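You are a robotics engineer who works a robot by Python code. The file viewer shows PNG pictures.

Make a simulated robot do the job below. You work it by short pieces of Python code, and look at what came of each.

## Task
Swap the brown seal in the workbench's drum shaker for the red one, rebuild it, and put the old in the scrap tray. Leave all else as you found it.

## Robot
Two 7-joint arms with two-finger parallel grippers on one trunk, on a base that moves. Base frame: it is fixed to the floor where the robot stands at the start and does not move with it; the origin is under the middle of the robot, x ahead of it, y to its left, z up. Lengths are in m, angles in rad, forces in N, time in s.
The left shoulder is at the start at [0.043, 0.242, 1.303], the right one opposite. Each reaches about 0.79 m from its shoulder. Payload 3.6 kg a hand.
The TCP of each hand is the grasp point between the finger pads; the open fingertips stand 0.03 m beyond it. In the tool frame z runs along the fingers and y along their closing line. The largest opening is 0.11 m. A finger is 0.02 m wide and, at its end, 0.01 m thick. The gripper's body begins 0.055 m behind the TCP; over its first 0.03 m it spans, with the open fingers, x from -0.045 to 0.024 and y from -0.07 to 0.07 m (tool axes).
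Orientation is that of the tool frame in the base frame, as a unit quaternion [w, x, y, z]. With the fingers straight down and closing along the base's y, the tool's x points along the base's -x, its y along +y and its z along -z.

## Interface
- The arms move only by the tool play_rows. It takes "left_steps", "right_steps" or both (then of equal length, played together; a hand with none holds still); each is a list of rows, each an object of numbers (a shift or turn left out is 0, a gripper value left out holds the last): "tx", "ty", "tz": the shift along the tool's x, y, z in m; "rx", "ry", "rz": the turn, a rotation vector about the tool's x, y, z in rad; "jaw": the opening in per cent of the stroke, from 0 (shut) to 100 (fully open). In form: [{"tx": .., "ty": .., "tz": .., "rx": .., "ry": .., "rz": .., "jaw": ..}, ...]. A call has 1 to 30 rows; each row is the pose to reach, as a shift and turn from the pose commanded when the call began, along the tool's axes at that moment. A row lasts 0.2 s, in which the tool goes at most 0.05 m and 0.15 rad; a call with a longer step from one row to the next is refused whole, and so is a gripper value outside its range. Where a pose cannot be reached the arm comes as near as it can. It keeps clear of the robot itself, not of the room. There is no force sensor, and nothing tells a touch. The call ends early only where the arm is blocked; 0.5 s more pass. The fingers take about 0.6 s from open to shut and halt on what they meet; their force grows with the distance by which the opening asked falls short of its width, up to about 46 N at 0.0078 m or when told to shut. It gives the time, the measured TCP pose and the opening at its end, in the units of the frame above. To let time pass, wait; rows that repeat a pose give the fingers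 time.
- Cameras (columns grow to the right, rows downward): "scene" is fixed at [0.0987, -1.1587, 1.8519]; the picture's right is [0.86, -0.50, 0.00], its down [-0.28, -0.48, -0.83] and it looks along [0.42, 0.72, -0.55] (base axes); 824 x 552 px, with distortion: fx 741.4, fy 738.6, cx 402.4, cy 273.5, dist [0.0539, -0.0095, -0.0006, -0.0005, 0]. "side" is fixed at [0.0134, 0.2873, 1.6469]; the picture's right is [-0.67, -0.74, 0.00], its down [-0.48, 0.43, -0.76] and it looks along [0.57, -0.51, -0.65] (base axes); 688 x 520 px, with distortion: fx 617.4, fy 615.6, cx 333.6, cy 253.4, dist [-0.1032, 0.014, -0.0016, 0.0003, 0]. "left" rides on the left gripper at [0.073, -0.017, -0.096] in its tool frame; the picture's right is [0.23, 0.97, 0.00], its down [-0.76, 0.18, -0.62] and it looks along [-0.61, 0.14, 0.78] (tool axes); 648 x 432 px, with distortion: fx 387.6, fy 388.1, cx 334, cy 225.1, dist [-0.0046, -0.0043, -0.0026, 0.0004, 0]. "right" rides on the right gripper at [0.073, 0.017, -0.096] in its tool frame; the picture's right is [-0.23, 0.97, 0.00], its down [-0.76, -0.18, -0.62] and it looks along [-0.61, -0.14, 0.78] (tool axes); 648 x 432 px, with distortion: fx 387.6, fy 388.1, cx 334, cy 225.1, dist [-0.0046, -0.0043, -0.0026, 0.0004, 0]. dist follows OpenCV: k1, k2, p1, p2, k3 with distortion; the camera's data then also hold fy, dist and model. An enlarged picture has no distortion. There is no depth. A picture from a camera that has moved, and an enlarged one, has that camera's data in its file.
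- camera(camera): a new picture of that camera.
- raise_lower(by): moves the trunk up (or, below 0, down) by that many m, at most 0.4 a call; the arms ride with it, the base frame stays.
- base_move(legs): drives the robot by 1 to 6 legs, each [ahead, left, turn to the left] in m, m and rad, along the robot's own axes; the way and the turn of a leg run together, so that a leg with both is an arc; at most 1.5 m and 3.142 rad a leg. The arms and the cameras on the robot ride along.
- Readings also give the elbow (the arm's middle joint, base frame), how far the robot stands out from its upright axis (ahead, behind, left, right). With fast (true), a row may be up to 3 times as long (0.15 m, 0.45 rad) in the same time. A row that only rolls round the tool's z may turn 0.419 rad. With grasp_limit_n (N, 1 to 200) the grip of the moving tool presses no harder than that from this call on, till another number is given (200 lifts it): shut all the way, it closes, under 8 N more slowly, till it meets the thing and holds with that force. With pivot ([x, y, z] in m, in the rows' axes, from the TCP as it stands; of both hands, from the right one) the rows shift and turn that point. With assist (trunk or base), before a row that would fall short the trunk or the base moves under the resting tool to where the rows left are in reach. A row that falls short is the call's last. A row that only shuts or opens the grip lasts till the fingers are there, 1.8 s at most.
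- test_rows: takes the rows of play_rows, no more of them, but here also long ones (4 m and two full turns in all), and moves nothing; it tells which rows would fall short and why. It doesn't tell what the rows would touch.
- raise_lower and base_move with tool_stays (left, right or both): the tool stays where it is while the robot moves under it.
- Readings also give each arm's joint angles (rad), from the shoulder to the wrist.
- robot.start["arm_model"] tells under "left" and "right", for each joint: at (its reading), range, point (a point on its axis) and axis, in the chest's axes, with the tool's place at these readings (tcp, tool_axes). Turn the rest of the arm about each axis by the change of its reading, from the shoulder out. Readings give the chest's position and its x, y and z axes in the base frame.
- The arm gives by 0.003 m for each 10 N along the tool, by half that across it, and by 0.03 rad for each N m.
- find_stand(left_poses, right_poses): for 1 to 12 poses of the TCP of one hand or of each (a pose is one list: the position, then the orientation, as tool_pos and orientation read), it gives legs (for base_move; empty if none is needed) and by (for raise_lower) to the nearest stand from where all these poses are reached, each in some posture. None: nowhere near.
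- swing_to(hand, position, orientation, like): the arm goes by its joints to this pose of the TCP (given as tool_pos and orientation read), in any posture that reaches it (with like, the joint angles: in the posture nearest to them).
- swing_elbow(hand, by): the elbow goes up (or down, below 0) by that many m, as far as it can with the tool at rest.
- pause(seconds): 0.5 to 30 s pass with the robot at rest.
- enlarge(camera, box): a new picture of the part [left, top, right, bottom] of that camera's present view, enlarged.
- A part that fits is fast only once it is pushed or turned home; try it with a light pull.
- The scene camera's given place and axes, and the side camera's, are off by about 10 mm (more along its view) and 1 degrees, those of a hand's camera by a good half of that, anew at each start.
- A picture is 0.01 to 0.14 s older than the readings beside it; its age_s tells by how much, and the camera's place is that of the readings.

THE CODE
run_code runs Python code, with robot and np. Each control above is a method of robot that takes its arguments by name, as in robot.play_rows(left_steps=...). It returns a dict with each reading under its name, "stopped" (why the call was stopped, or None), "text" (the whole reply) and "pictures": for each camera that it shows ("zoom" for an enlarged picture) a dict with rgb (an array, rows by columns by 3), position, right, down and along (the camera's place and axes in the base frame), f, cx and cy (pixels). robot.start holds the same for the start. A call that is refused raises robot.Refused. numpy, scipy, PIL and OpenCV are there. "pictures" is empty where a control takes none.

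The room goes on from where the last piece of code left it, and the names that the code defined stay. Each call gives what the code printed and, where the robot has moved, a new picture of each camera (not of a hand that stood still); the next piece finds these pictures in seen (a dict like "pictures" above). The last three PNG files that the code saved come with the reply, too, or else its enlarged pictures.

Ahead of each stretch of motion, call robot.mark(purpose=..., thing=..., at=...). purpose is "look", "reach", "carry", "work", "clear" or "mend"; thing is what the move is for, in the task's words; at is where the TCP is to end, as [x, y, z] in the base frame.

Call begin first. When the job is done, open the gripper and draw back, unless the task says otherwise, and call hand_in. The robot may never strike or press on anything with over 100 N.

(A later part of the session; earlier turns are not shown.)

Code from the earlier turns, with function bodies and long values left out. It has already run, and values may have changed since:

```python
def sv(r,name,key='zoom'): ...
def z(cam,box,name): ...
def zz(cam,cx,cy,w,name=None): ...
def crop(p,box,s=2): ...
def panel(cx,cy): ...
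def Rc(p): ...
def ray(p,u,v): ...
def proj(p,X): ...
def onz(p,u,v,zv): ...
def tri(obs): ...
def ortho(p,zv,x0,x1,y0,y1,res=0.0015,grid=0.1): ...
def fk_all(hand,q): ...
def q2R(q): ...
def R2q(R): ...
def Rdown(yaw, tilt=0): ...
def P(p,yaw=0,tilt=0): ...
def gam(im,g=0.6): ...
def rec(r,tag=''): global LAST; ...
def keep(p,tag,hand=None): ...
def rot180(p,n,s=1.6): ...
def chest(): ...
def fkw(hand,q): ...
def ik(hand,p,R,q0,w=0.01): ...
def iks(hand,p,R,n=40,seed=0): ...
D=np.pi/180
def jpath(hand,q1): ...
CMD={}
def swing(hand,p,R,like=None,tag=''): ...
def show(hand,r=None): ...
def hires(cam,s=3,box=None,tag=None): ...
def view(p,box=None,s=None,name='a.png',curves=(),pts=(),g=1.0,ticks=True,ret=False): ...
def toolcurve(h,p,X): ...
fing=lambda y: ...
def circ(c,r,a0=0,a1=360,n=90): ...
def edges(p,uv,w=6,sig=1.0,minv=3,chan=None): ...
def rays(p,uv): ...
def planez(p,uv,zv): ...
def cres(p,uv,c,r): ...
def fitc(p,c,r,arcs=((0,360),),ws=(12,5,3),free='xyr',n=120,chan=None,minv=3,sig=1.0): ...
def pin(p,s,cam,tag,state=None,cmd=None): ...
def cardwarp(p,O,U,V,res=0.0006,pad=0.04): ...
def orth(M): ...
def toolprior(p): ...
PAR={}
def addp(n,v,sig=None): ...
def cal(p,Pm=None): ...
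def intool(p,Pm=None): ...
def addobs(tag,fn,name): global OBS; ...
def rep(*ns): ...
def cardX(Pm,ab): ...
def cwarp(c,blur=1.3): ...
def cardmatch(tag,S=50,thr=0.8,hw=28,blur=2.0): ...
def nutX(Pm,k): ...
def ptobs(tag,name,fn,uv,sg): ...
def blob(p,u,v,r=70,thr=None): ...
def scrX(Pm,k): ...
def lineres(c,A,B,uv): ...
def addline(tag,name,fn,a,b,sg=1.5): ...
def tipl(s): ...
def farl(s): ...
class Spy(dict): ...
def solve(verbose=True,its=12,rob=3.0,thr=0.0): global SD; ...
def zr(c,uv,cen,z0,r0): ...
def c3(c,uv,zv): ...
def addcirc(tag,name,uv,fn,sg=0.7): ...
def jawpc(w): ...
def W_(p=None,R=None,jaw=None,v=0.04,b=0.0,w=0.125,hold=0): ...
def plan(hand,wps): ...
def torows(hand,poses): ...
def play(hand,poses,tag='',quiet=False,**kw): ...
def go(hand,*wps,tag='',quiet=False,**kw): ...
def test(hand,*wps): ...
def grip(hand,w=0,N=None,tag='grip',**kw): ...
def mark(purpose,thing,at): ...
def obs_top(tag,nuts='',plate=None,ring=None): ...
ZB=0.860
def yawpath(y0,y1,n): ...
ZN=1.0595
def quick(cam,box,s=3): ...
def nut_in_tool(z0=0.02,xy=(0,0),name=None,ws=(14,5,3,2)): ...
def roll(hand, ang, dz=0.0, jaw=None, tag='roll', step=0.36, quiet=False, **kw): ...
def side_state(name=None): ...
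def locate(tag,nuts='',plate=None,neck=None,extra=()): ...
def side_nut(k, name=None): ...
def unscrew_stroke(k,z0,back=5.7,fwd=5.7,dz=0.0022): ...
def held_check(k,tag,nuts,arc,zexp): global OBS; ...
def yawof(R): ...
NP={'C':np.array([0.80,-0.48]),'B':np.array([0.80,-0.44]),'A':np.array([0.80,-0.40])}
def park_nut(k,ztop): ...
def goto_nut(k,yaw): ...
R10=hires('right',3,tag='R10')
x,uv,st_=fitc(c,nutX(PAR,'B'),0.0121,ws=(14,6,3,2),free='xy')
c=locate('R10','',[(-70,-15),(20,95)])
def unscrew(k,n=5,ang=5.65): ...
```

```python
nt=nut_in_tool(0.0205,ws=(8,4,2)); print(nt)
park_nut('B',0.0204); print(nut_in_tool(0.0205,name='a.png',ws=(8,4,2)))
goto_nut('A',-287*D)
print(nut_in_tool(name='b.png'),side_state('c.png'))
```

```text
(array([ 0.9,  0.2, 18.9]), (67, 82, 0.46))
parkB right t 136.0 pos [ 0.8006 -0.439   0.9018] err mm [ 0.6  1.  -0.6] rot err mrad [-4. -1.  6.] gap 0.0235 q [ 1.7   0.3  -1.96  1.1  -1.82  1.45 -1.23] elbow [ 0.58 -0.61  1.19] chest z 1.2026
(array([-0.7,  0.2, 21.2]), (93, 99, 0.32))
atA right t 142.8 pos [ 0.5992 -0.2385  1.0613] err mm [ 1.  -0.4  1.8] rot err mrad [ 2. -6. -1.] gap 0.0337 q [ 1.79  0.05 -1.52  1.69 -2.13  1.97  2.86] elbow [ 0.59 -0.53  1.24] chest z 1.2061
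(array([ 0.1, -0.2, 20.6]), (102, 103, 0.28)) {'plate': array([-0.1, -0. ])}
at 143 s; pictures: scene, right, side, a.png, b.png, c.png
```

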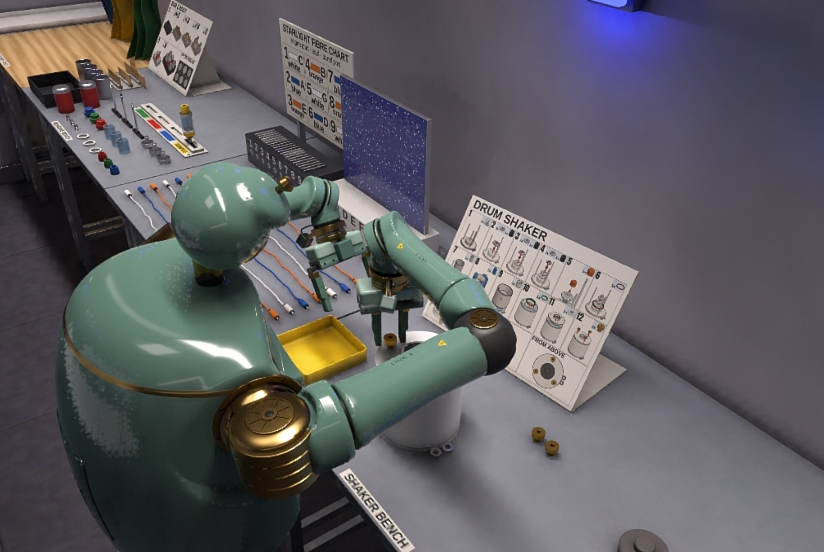

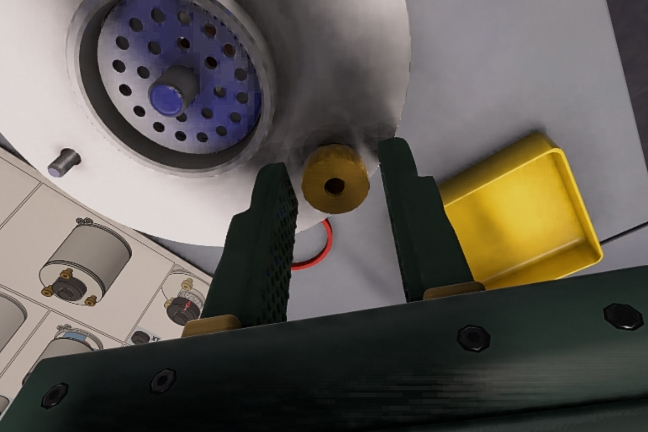

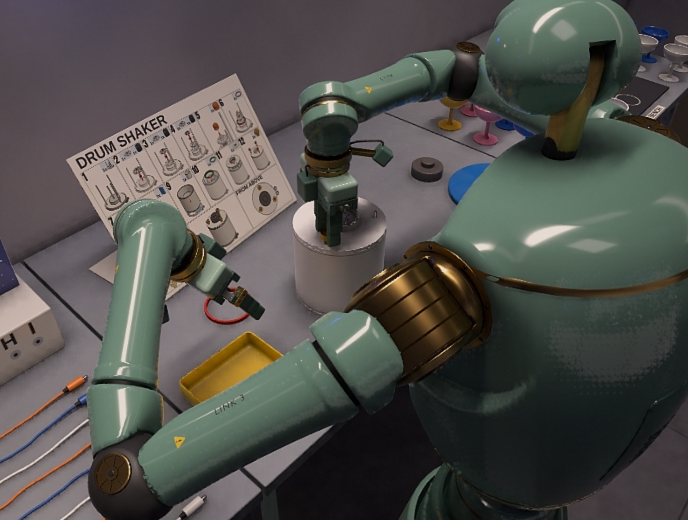

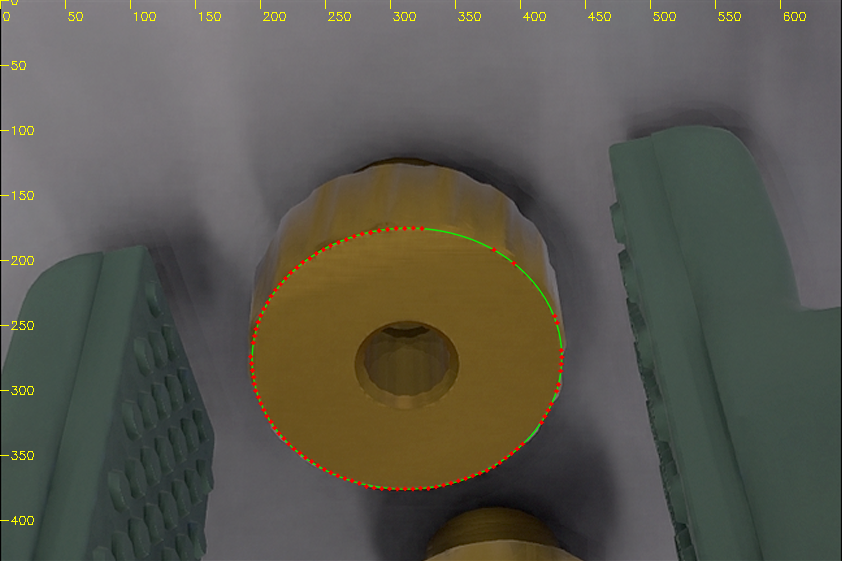

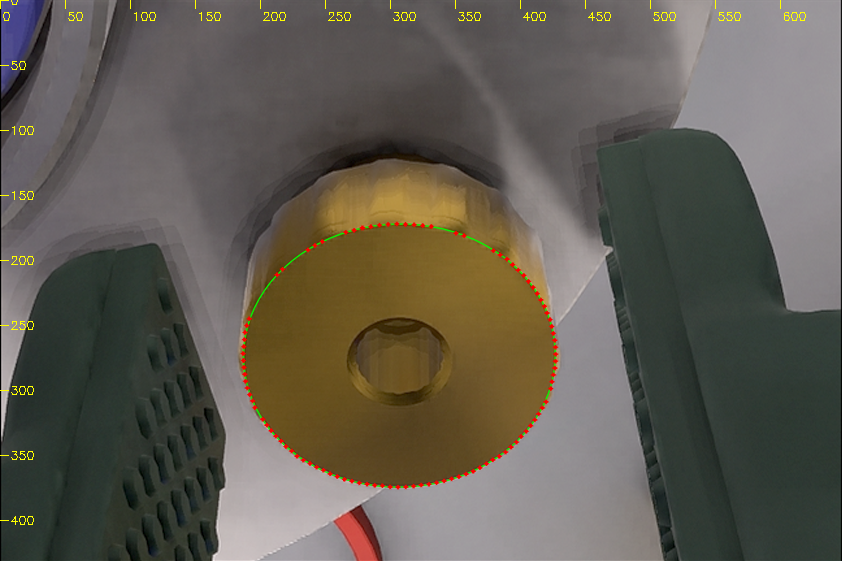

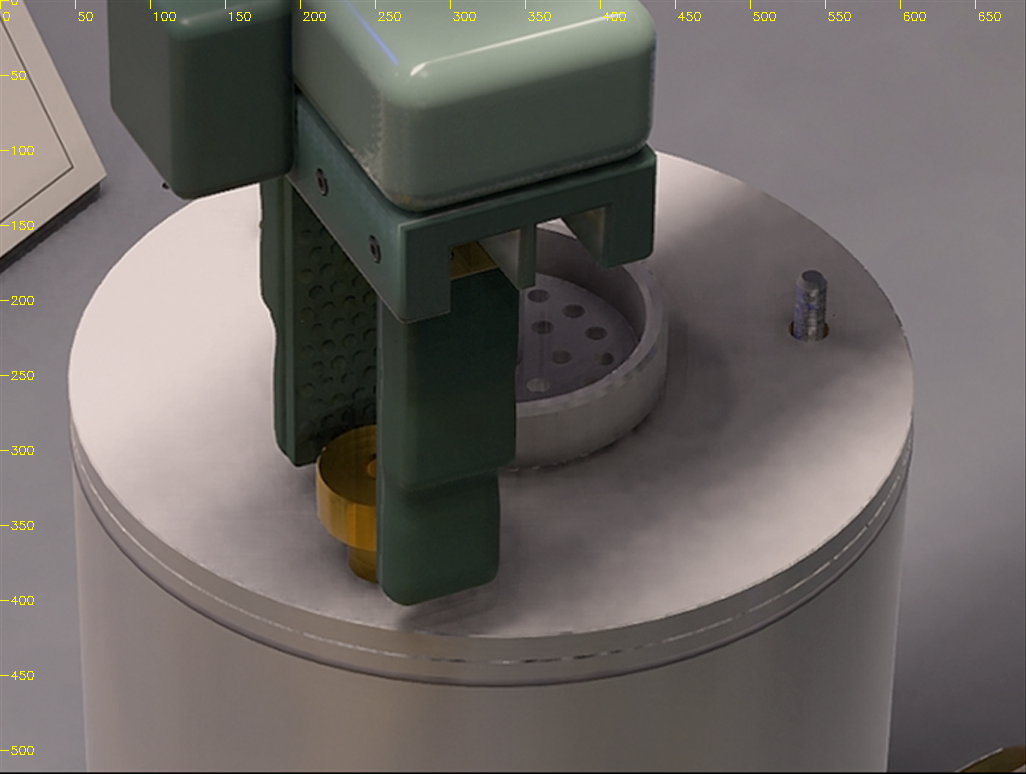

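```python
R11=hires('right',3,tag='R11'); cardmatch('R11',S=10,thr=0.85)
c=cal(R11); x,uv,st_=fitc(c,nutX(PAR,'A'),0.0121,ws=(12,6,3,2),free='xy'); addcirc('R11','nutA',uv,lambda Pm:(nutX(Pm,'A'),Pm['nutr'][0]),1.0); solve(verbose=False,its=4)
c=locate('R11','',[(-20,60),(145,190)])
unscrew('A')
e=held_check('A','tmp','',[(-20,60),(145,200)],0.0055); print(side_state('a.png'))
```

```text
R11 18; plate [ 0.6287 -0.2916  1.0174  0.0793] (29, 29, 0.2); 
 tool-cmd mm [-0.6 -0.2  1.3] rot [ 2. -5. -1.]
stroke0 right t 147.4 pos [ 0.5994 -0.2383  1.0617] err mm [ 1.2 -0.2  1.3] rot err mrad [ 3. -1.  2.] gap 0.0238 q [ 2.09  0.02 -1.81  1.69 -1.66  1.56 -2.68] elbow [ 0.57 -0.52  1.32] chest z 1.2041
{'plate': array([-0.1, -0.1])}
stroke1 right t 156.2 pos [ 0.5975 -0.2389  1.0639] err mm [-0.7 -0.8  1.9] rot err mrad [-1.  2.  2.] gap 0.0234 q [ 2.08  0.02 -1.81  1.68 -1.66  1.57 -2.69] elbow [ 0.57 -0.52  1.31] chest z 1.2067
stroke2 right t 165.2 pos [ 0.598  -0.2387  1.0632] err mm [-0.2 -0.6  0.3] rot err mrad [ 1. -2.  2.] gap 0.0237 q [ 2.11  0.02 -1.81  1.68 -1.65  1.57 -2.69] elbow [ 0.57 -0.52  1.31] chest z 1.2027
stroke3 right t 174.0 pos [ 0.5973 -0.2378  1.0647] err mm [-0.9  0.3  0.9] rot err mrad [0. 0. 0.] gap 0.0241 q [ 2.1   0.02 -1.81  1.68 -1.65  1.56 -2.69] elbow [ 0.57 -0.52  1.32] chest z 1.2053
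stroke4 right t 182.6 pos [ 0.5987 -0.2395  1.0661] err mm [ 0.5 -1.4 -0.4] rot err mrad [1. 4. 4.] gap 0.0235 q [ 2.1   0.02 -1.81  1.68 -1.64  1.57 -2.7 ] elbow [ 0.56 -0.52  1.32] chest z 1.2048
plate [ 0.6289 -0.2918  1.0173  0.0795] (19, 20, 0.18); 
 tool-cmd mm [ 0.2 -0.4 -0.1] rot [1. 3. 2.]
nut A [ 0.8381 -0.1745  5.6238] (88, 95, 0.3)
{'plate': array([-0. , -0.1])}
at 183 s; pictures: scene, right, side, a.png
```

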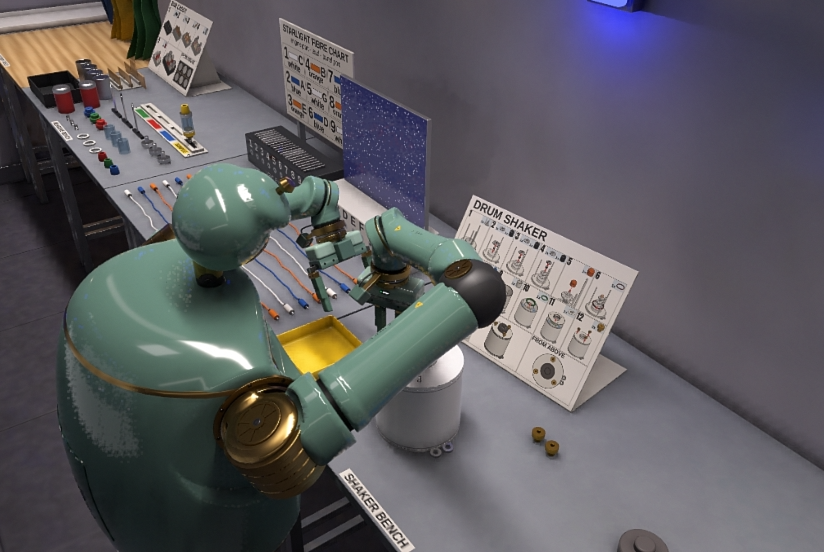

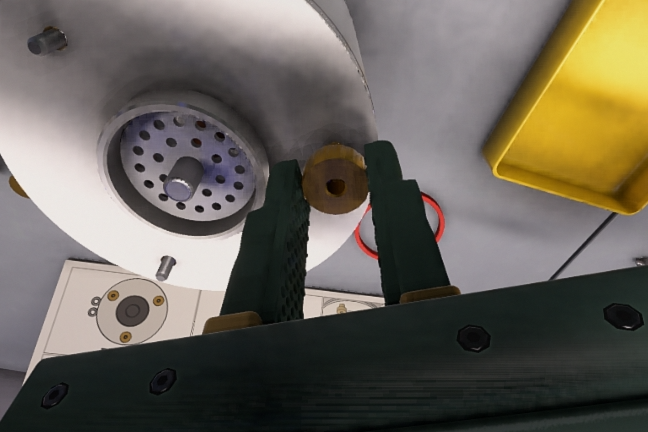

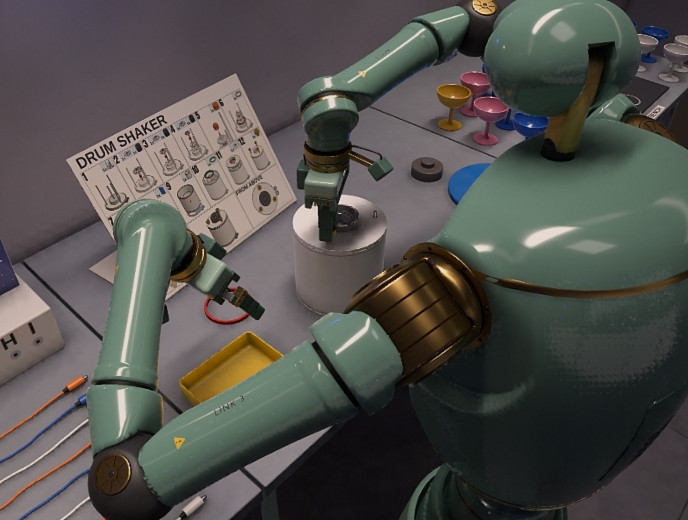

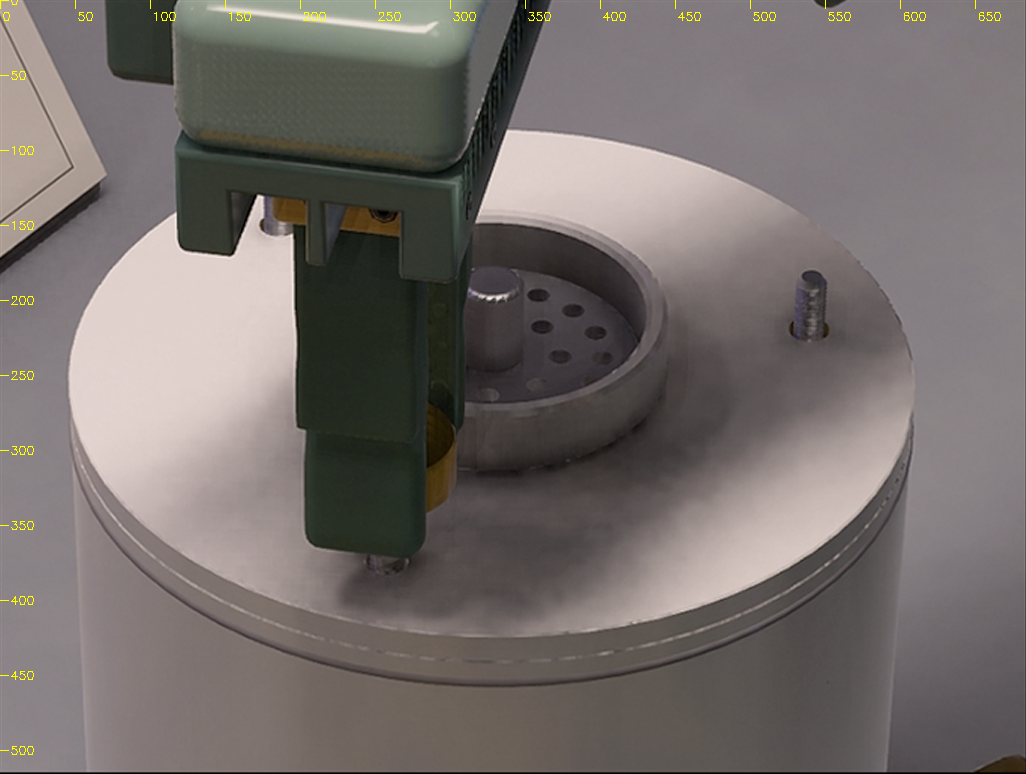

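```python
mark('carry','brass nut of the drum shaker',np.r_[NP['A'],0.903])
r=go('right',W_(CMD['right'][0]+[0,0,0.003],v=0.0015),tag='lift')
ss=side_state(); print(ss)
assert r['right_tool_pos'][2]-CMD['right'][0][2]>-0.0017 and np.abs(ss['plate']).max()<0.35
park_nut('A',0.0210); print(nut_in_tool(0.0205,name='a.png',ws=(8,4,2)))
sh=PAR['sh'].copy(); pPL=np.r_[sh,1.0495]; RPL=Rdown(-0.5*D)
mark('reach','top plate of the drum shaker',pPL)
p0=CMD['right'][0]
go('right',W_(p0+[0,0,0.05],v=0.025,b=0.02),W_([0.77,-0.38,1.09],Rdown(-60*D),jawpc(0.06),b=0.05,w=0.14),W_(np.r_[sh,1.10],RPL,jawpc(0.084),b=0.025,w=0.14),W_(pPL,v=0.015),tag='atplate')
R12=hires('right',3,tag='R12'); c=cal(R12); view(R12,name='b.png',g=0.8,curves=[proj(c,circ(np.r_[sh,1.0174],0.0796))]+[proj(c,circ(np.r_[nutX(PAR,k)[:2],1.0174],0.0038)) for k in 'ABC'])
```

```text
lift right t 183.3 pos [ 0.5986 -0.2383  1.0699] err mm [ 0.4 -0.2  0.4] rot err mrad [1. 3. 0.] gap 0.0235 q [ 2.11  0.02 -1.81  1.68 -1.64  1.57 -2.7 ] elbow [ 0.56 -0.52  1.32] chest z 1.2048
{'plate': array([-0.1, -0.1])}
parkA right t 188.5 pos [ 0.8001 -0.4012  0.9034] err mm [ 0.1 -1.2  0.4] rot err mrad [-1.  1.  6.] gap 0.0235 q [ 1.7   0.18 -2.01  1.01 -1.74  1.43 -1.21] elbow [ 0.59 -0.57  1.19] chest z 1.2048
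(array([-0.6,  0.2, 22.6]), (95, 98, 0.35))
atplate right t 193.2 pos [ 0.6292 -0.2912  1.0508] err mm [0.5 0.6 1.3] rot err mrad [-4.  0.  1.] gap 0.0837 q [ 2.08  0.17 -1.87  1.74 -1.69  1.55 -2.13] elbow [ 0.57 -0.57  1.31] chest z 1.2048
at 193 s; pictures: scene, right, side, a.png, b.png
```

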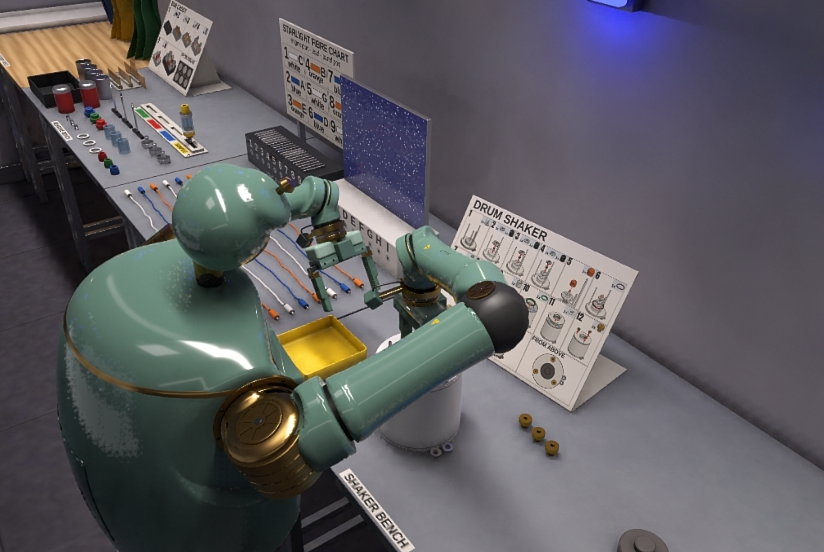

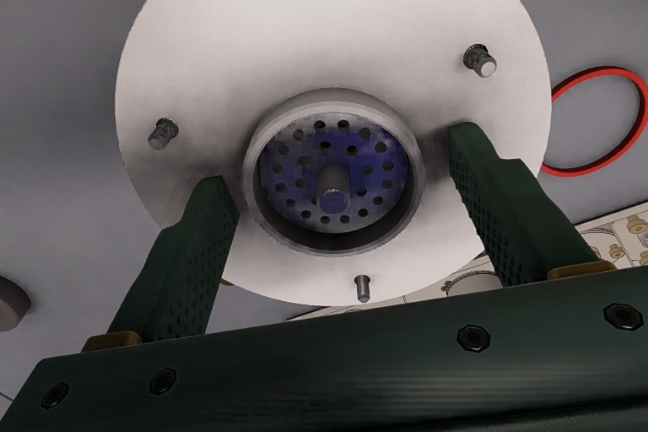

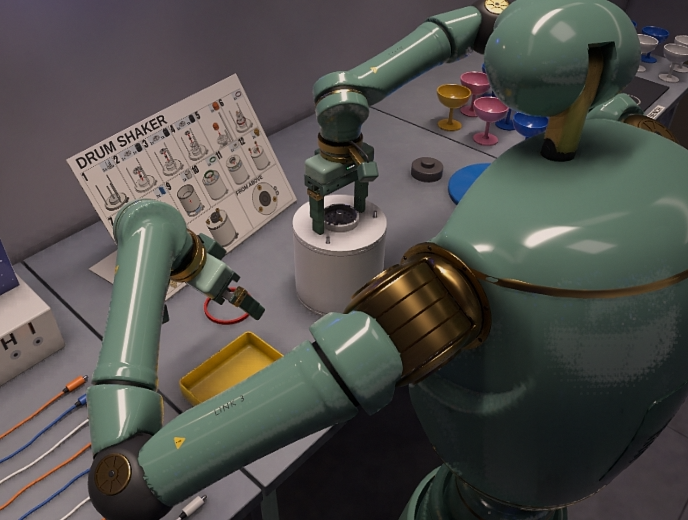

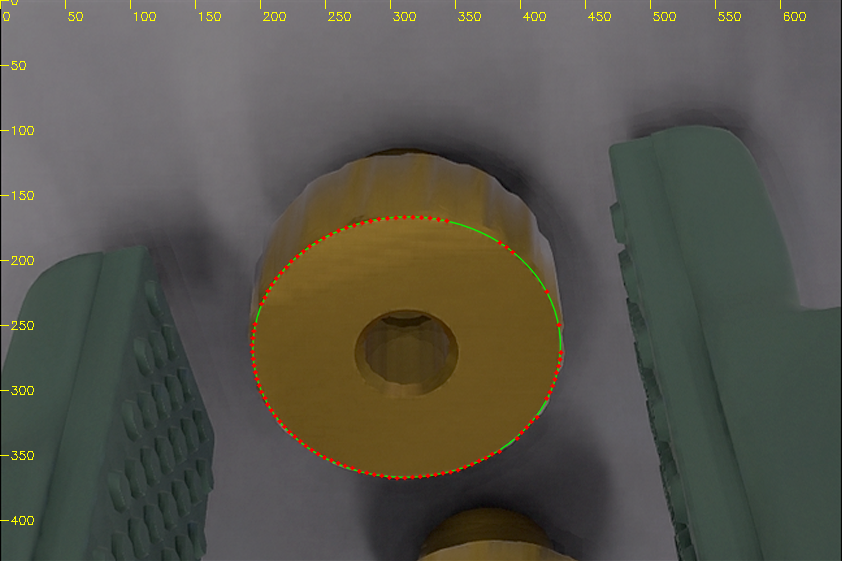

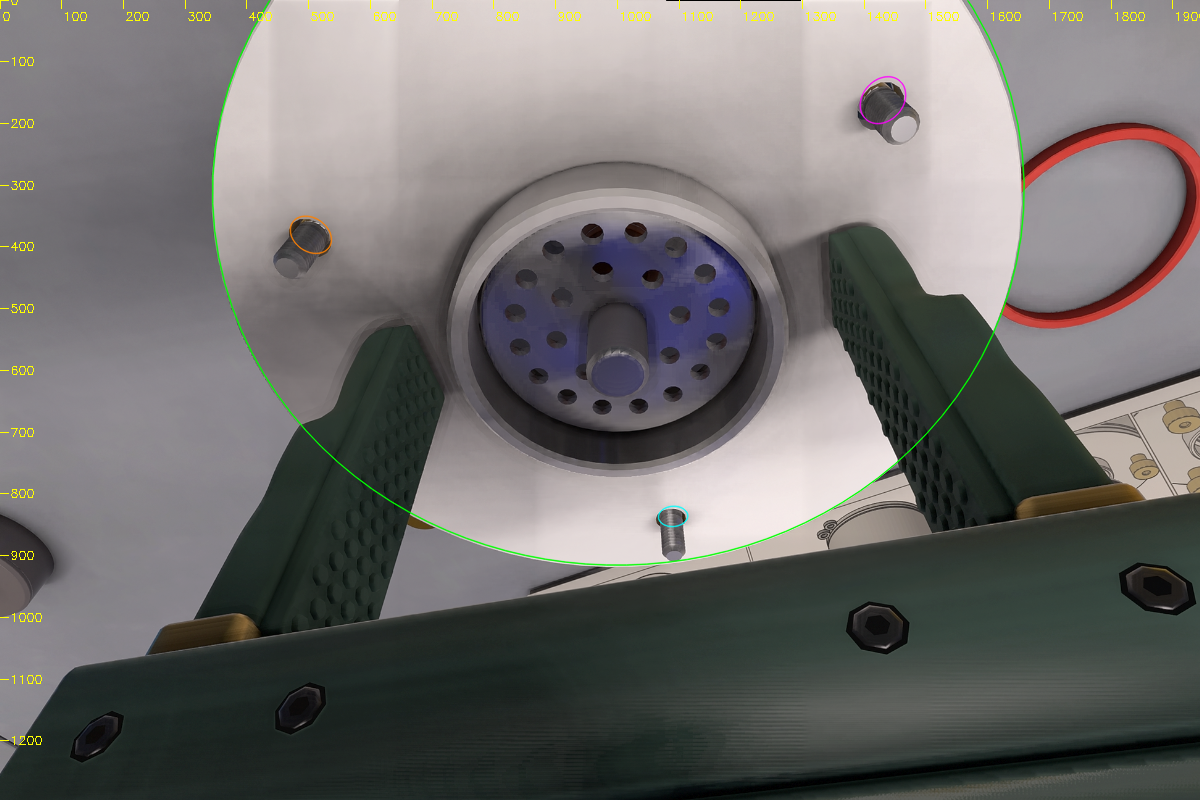

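```python
addp('zrod',[1.029]); addp('rodr',[0.002])
def rodX(Pm,k): return np.r_[nutX(Pm,k)[:2],Pm['zrod']]
c=locate('R12','',[(-150,150)]); obs_top('R12','',None,[(-30,200)])
for k,uv in (('A',(1464,209)),('C',(468,432))):
    X=onz(c,*uv,1.029); x,e,st_=fitc(c,X,0.002,ws=(4,3,2),n=40); print(k,x,st_)
    addcirc('R12','rod'+k,e,lambda Pm,k=k:(rodX(Pm,k),Pm['rodr'][0]),1.0)
solve(thr=1.2,its=6); rep('he_right','sh','bolt','zrod','rodr','plate')
mark('carry','top plate of the drum shaker',[0.775,-0.59,0.90])
grip('right',0,N=40)
R13=hires('right',3,tag='R13')
go('right',W_(pPL+[0,0,0.005],v=0.0017),tag='lift')
print(side_state('a.png')); p=hires('left',3,[150,80,380,320]); view(p,name='b.png',s=1.2)
```

```text
plate [ 0.6294 -0.2923  1.0173  0.0797] (69, 70, 0.26); 
 tool-cmd mm [-0.4  1.   0.4] rot [-3. -0.  1.]
ring [ 0.7249 -0.1116  0.8673  0.0442] (59, 59, 0.16)
A [ 0.599  -0.2376  1.029   0.0021] (29, 36, 0.56)
C [ 0.5976 -0.3456  1.029   0.002 ] (32, 35, 0.25)
res [('R2', 'nutC', 1.7)]
he_right [ 2.1 -1.3 -1.2 -8.4 -3.4  0.9] +- [0.3 0.1 0.5 0.5 0.7 1. ]
sh [ 628.7 -291.9] +- [0.2 0.2]
bolt [61.9 -9. ] +- [0.1 1.1]
zrod [1029.9] +- [0.6]
rodr [2.] +- [0.]
plate [1017.3   79.6] +- [0.6 0.1]
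grip right t 194.5 pos [ 0.629  -0.2916  1.0509] err mm [0.3 0.2 1.4] rot err mrad [-4.  0.  1.] gap 0.0654 q [ 2.08  0.17 -1.87  1.74 -1.69  1.55 -2.13] elbow [ 0.57 -0.57  1.31] chest z 1.2048
lift right t 195.8 pos [ 0.6281 -0.2913  1.0543] err mm [-0.6  0.5 -0.2] rot err mrad [-6.  2.  1.] gap 0.0654 q [ 2.08  0.17 -1.86  1.73 -1.68  1.56 -2.14] elbow [ 0.57 -0.57  1.31] chest z 1.2048
{'plate': array([-0.7,  2.2])}
at 196 s; pictures: scene, right, side, a.png, b.png
```

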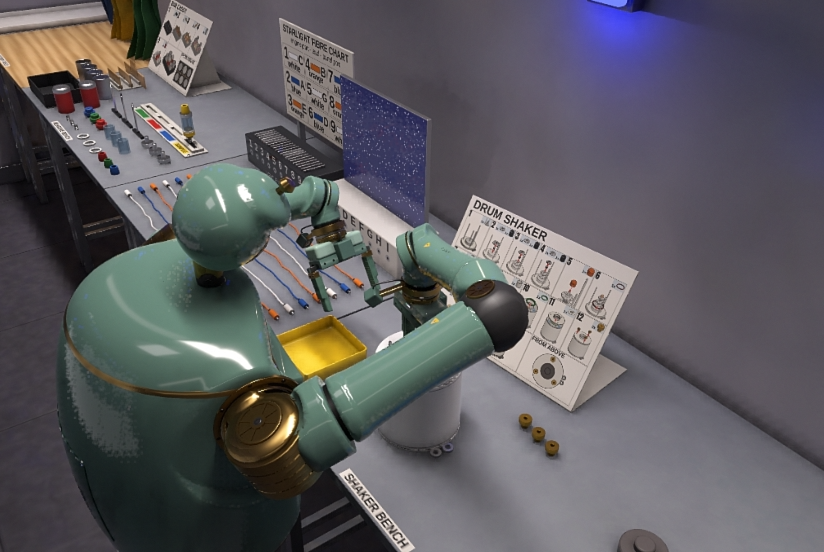

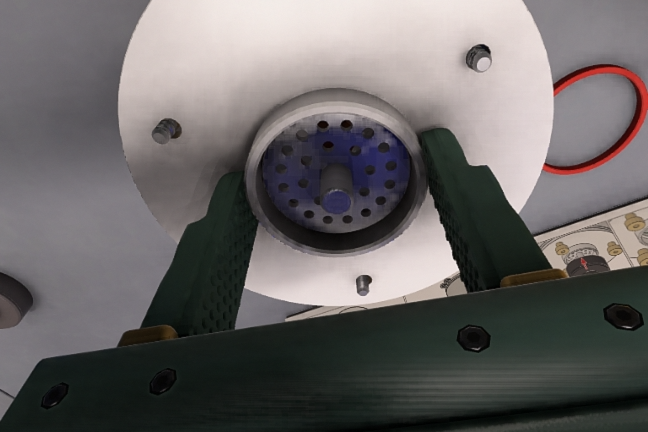

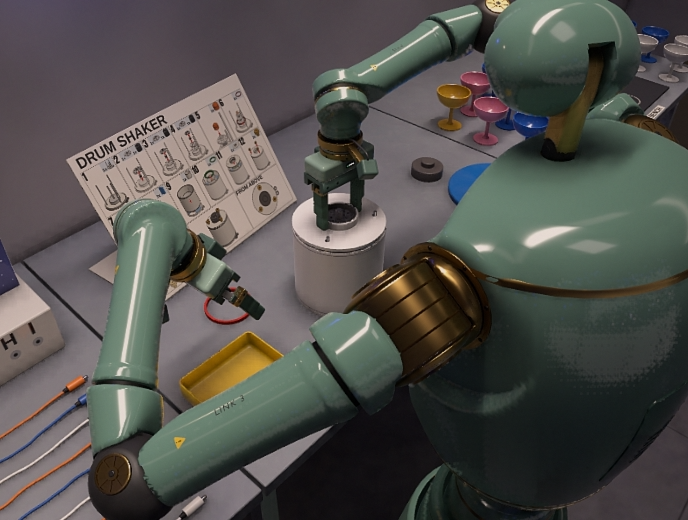

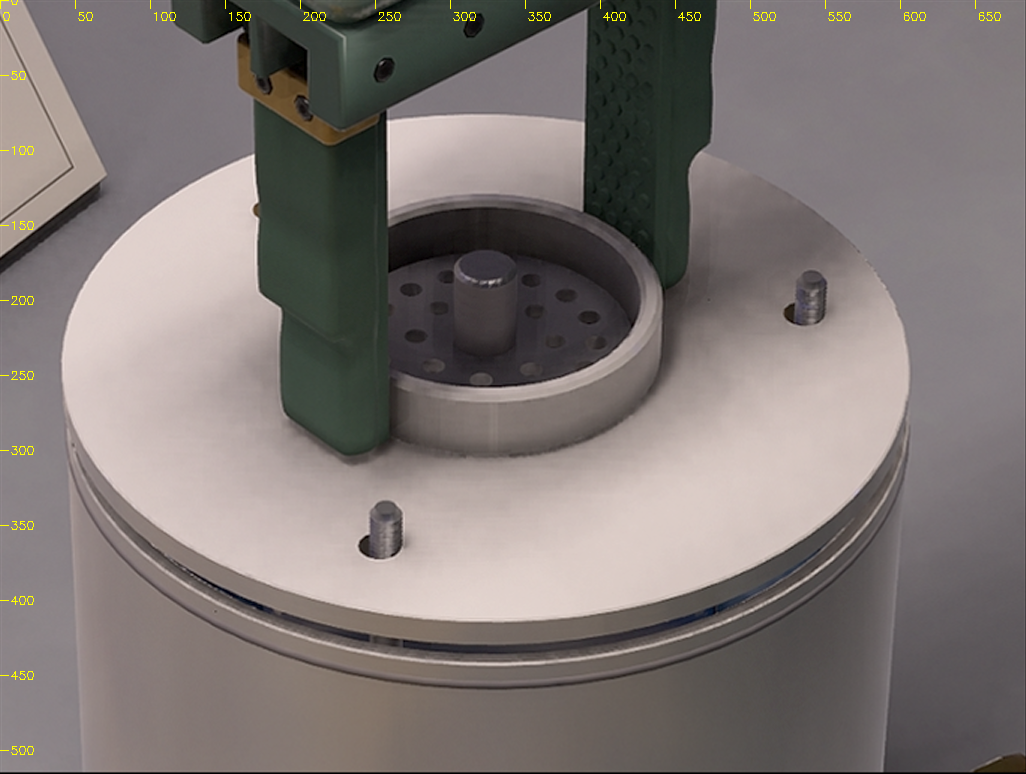

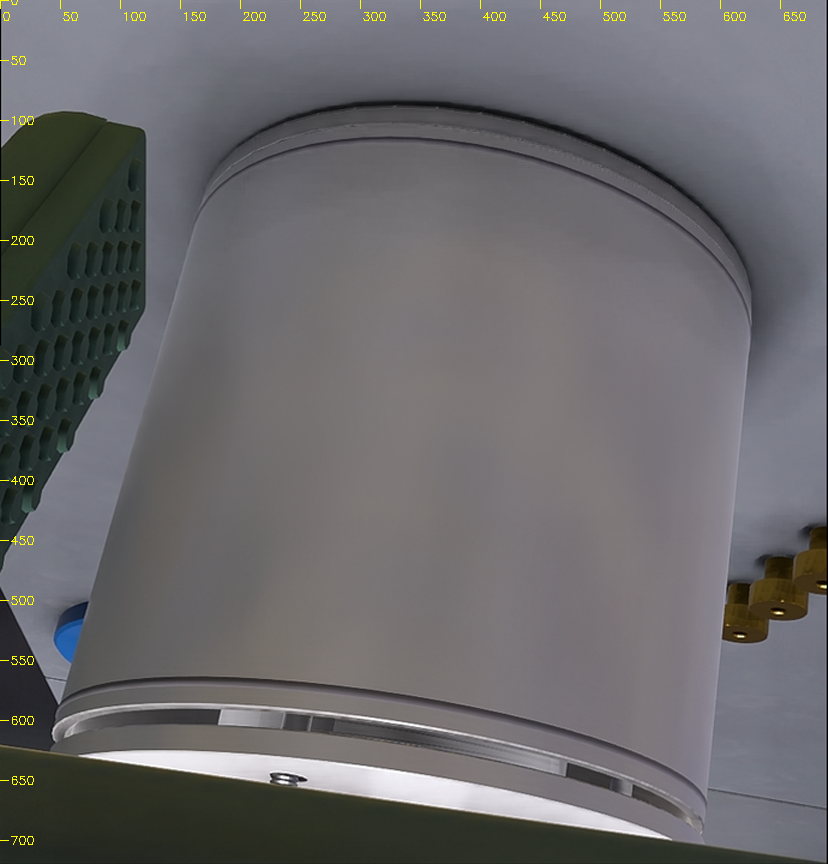

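```python
PLP=np.array([0.775,-0.592,0.8976]); RPLP=Rdown(-35*D)
go('right',W_(pPL+[0,-0.0007,0.018],v=0.005,b=0.002),W_(np.r_[sh,1.105],v=0.02,b=0.02),W_([0.72,-0.50,1.09],Rdown(-25*D),b=0.06,v=0.035),W_(PLP+[0,0,0.05],RPLP,b=0.03,v=0.035),W_(PLP+[0,0,0.007],v=0.015),tag='plate over')
D5=hires('side',6,[285,180,399,266],tag='D5'); view(D5,name='a.png',s=1.6,g=0.8)
S5=hires('scene',6,[355,320,492,412],tag='S5'); view(S5,name='b.png',s=1.4,g=0.8)
zz('side',400,185,115,'c.png')
```

```text
plate over right t 200.3 pos [ 0.7763 -0.5938  0.9027] err mm [ 1.3 -1.8 -1.9] rot err mrad [-1.  3. -3.] gap 0.0654 q [ 1.78  0.66 -2.08  1.3  -1.76  1.36 -2.34] elbow [ 0.54 -0.71  1.21] chest z 1.2048
at 200 s; pictures: scene, right, side, a.png, b.png, c.png
```

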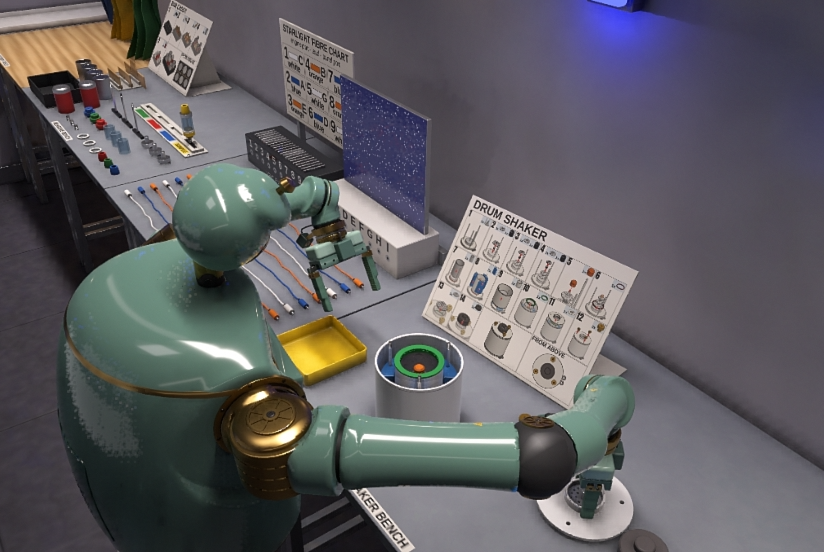

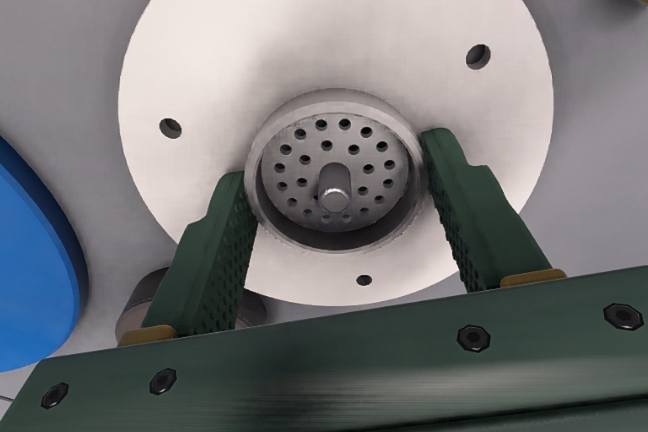

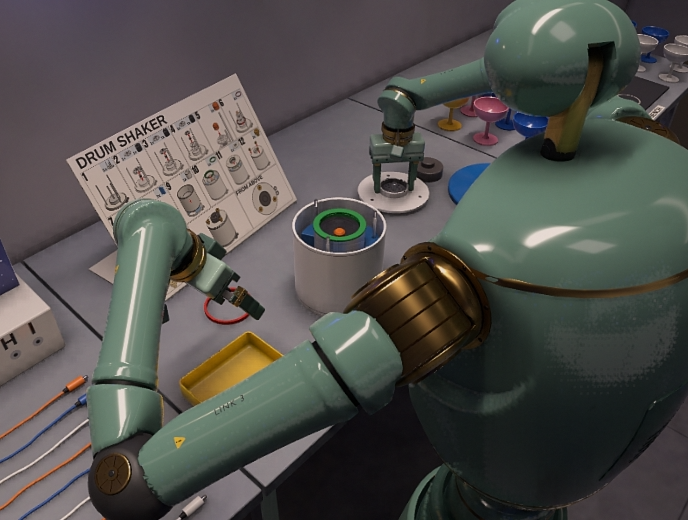

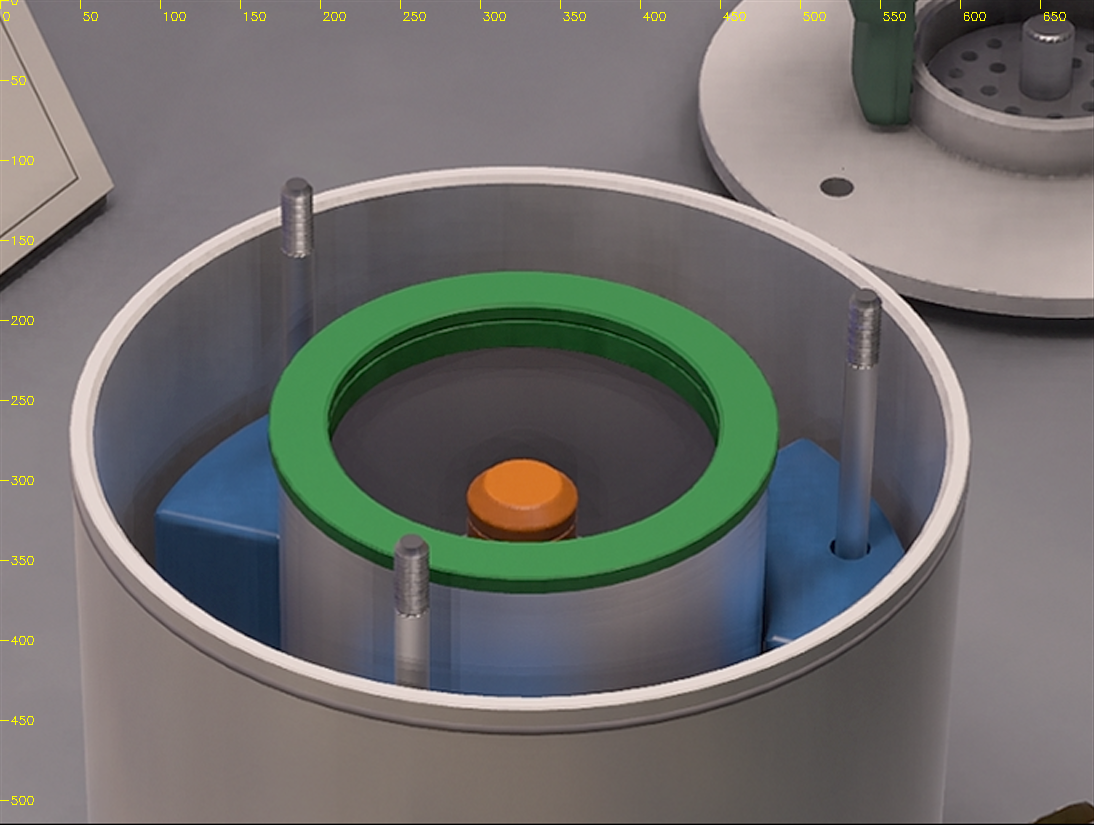

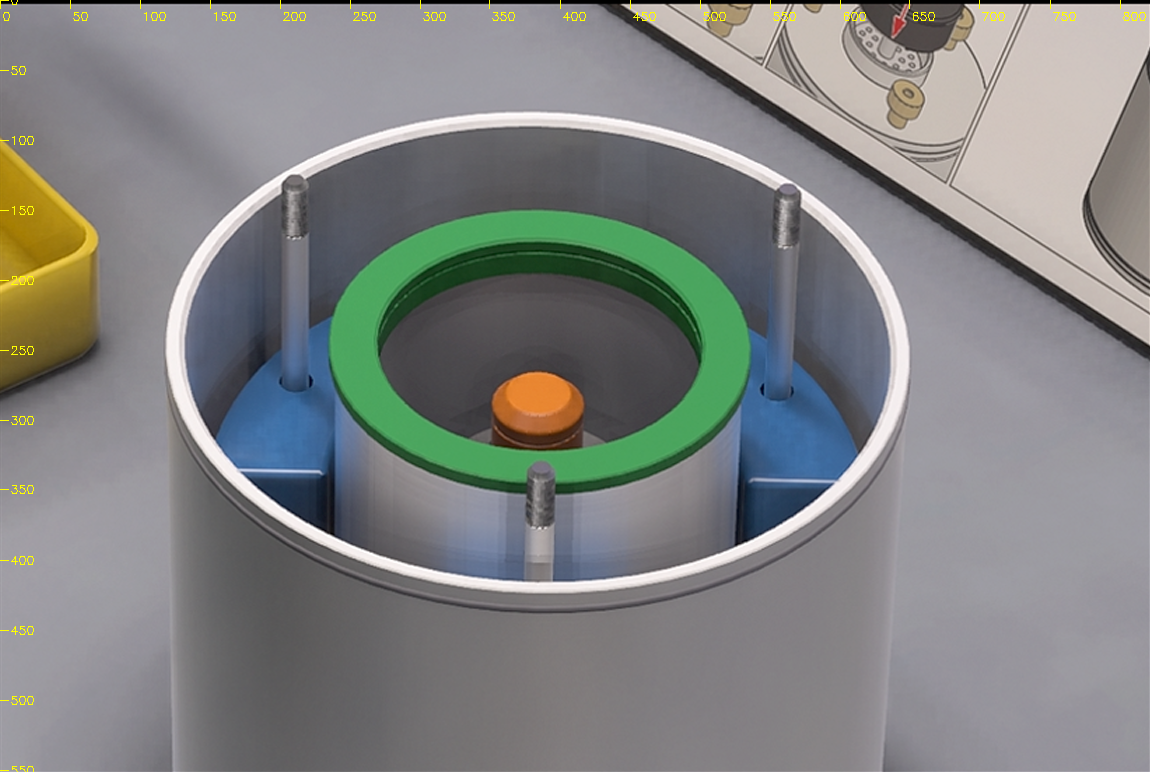

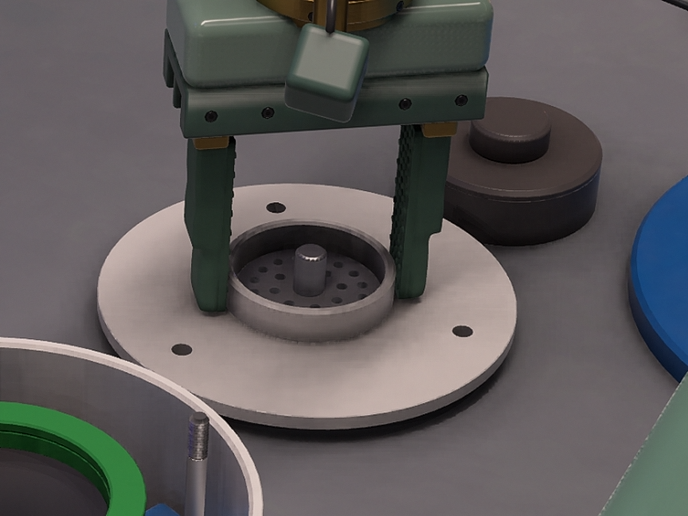

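```python
cD=cal(D5); cS=cal(S5); sh=PAR['sh']
print('rods',[tri([(cD,*a),(cS,*b)]) for a,b in (((257,338),(210,128)),((185.5,115),(563,135)),((541,184.5),(386,334)))], [rodX(PAR,k) for k in 'ABC'])
print('holes in blocks',tri([(cD,531,342),(cS,385,469)]) if 0 else '', [zr(c,[uv],nutX(PAR,k)[:2],0.97,0.004) if 0 else None for c,uv,k in []])
def zonaxis(c,u,v,xy):
    o,d=ray(c,u,v); t=((np.array(xy)-o[:2])@d[:2])/(d[:2]@d[:2]); return (o+t*d)[2]
print('block top',zonaxis(cD,531.5,342.5,nutX(PAR,'C')[:2]),zonaxis(cS,211,272,nutX(PAR,'A')[:2]),zonaxis(cS,555,279,nutX(PAR,'B')[:2]))
for nm,c,sd_ in (('green outer D',cD,[(168,265),(486,265),(327,169.5),(327,361)]),('green inner D',cD,[(203,265),(451,265),(327,188),(327,340)]),('green outer S',cS,[(235,245),(536,245),(385,150),(385,344)]),('drum outer D',cD,[(44,270),(606,270),(327,104),(327,444)]),('drum inner D',cD,[(58,270),(592,270),(327,114),(327,436)]),('drum inner S',cS,[(132,250),(638,250),(385,90),(385,415)]),('orange',cD,[(302,302),(351,302),(326,287),(326,317)])):
    print(nm,zr(c,sd_,sh,1.0,0.04))
print('green lower edge',onz(cD,327,370,1.009)-np.r_[sh,0],'tube r (silhouette)',[np.abs(np.cross(ray(cD,u,v)[1][:2]/np.linalg.norm(ray(cD,u,v)[1][:2]),sh-cD['position'][:2])) for u,v in ((175,380),(477,380),(168,265),(486,268))])
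for uv in [(98,320),(173,335),(502,273),(480,399)]:
    X=onz(cD,*uv,0.975)[:2]-sh; print(uv,np.linalg.norm(X).round(4),np.degrees(np.arctan2(X[1],X[0])).round(1))
for uv in [(231,338),(535,343)]:
    X=onz(cS,*uv,0.975)[:2]-sh; print(uv,np.linalg.norm(X).round(4),np.degrees(np.arctan2(X[1],X[0])).round(1))
```

```text
rods [(array([ 0.5984, -0.2381,  1.0301]), array([0.0001, 0.0001])), (array([ 0.6905, -0.2927,  1.0298]), array([0.0001, 0.0001])), (array([ 0.5972, -0.345 ,  1.03  ]), array([0., 0.]))] [array([ 0.5982, -0.238 ,  1.0299]), array([ 0.6906, -0.2924,  1.0299]), array([ 0.5973, -0.3451,  1.0299])]
holes in blocks  []
block top 0.972987576677051 0.9732612106261467 0.9727550098367508
green outer D (array([1.0115, 0.0451]), np.float64(0.3))
green inner D (array([1.0115, 0.0353]), np.float64(0.9))
green outer S (array([1.0115, 0.0451]), np.float64(0.9))
drum outer D (array([1.0108, 0.0797]), np.float64(1.7))
drum inner D (array([1.0101, 0.0757]), np.float64(1.7))
drum inner S (array([1.0113, 0.0756]), np.float64(1.0))
orange (array([0.9973, 0.007 ]), np.float64(0.4))
green lower edge [-0.0338  0.031   1.009 ] tube r (silhouette) [np.float64(0.04359155494281275), np.float64(0.04422253165542456), np.float64(0.0450324508352295), np.float64(0.04517360382112012)]
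(98, 320) 0.0695 31.4
(173, 335) 0.0462 31.9
(502, 273) 0.0688 -93.0
(480, 399) 0.0472 -152.4
(231, 338) 0.0461 151.6
(535, 343) 0.0464 -32.6
at 200 s; pictures: none, as the robot has not moved
```

```python
PLP=np.array([0.775,-0.592,0.8992])
go('right',W_(PLP,v=0.003),tag='plate down')
mark('clear','top plate of the drum shaker',PLP+[0,0,0.05])
grip('right',0.084,quiet=True)
R14=hires('right',3,tag='R14')
pG=np.r_[sh,1.035]; RG=Rdown(-0.5*D)
mark('reach','green ring of the drum shaker',pG)
go('right',W_(PLP+[0,0,0.06],v=0.025,b=0.03),W_([0.71,-0.46,1.10],Rdown(-15*D),jawpc(0.102),b=0.06),W_(np.r_[sh,1.10],RG,b=0.025),W_(pG,v=0.015),tag='atgreen')
R15=hires('right',3,tag='R15'); c=cal(R15); view(R15,name='a.png',g=0.8,curves=[proj(c,circ(np.r_[sh,1.0115],0.0451)),proj(c,circ(np.r_[sh,1.011],0.0756))]); view(R14,name='b.png',g=0.8)
```

```text
plate down right t 201.0 pos [ 0.7757 -0.5927  0.8998] err mm [ 0.7 -0.7  0.6] rot err mrad [-1.  3. -3.] gap 0.0654 q [ 1.77  0.66 -2.08  1.29 -1.76  1.35 -2.33] elbow [ 0.54 -0.71  1.2 ] chest z 1.2047
atgreen right t 205.4 pos [ 0.6291 -0.2917  1.0338] err mm [ 0.4  0.2 -1.2] rot err mrad [0. 2. 3.] gap 0.1023 q [ 2.03  0.17 -1.86  1.74 -1.74  1.54 -2.11] elbow [ 0.57 -0.57  1.3 ] chest z 1.2048
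at 205 s; pictures: scene, right, side, a.png, b.png
```

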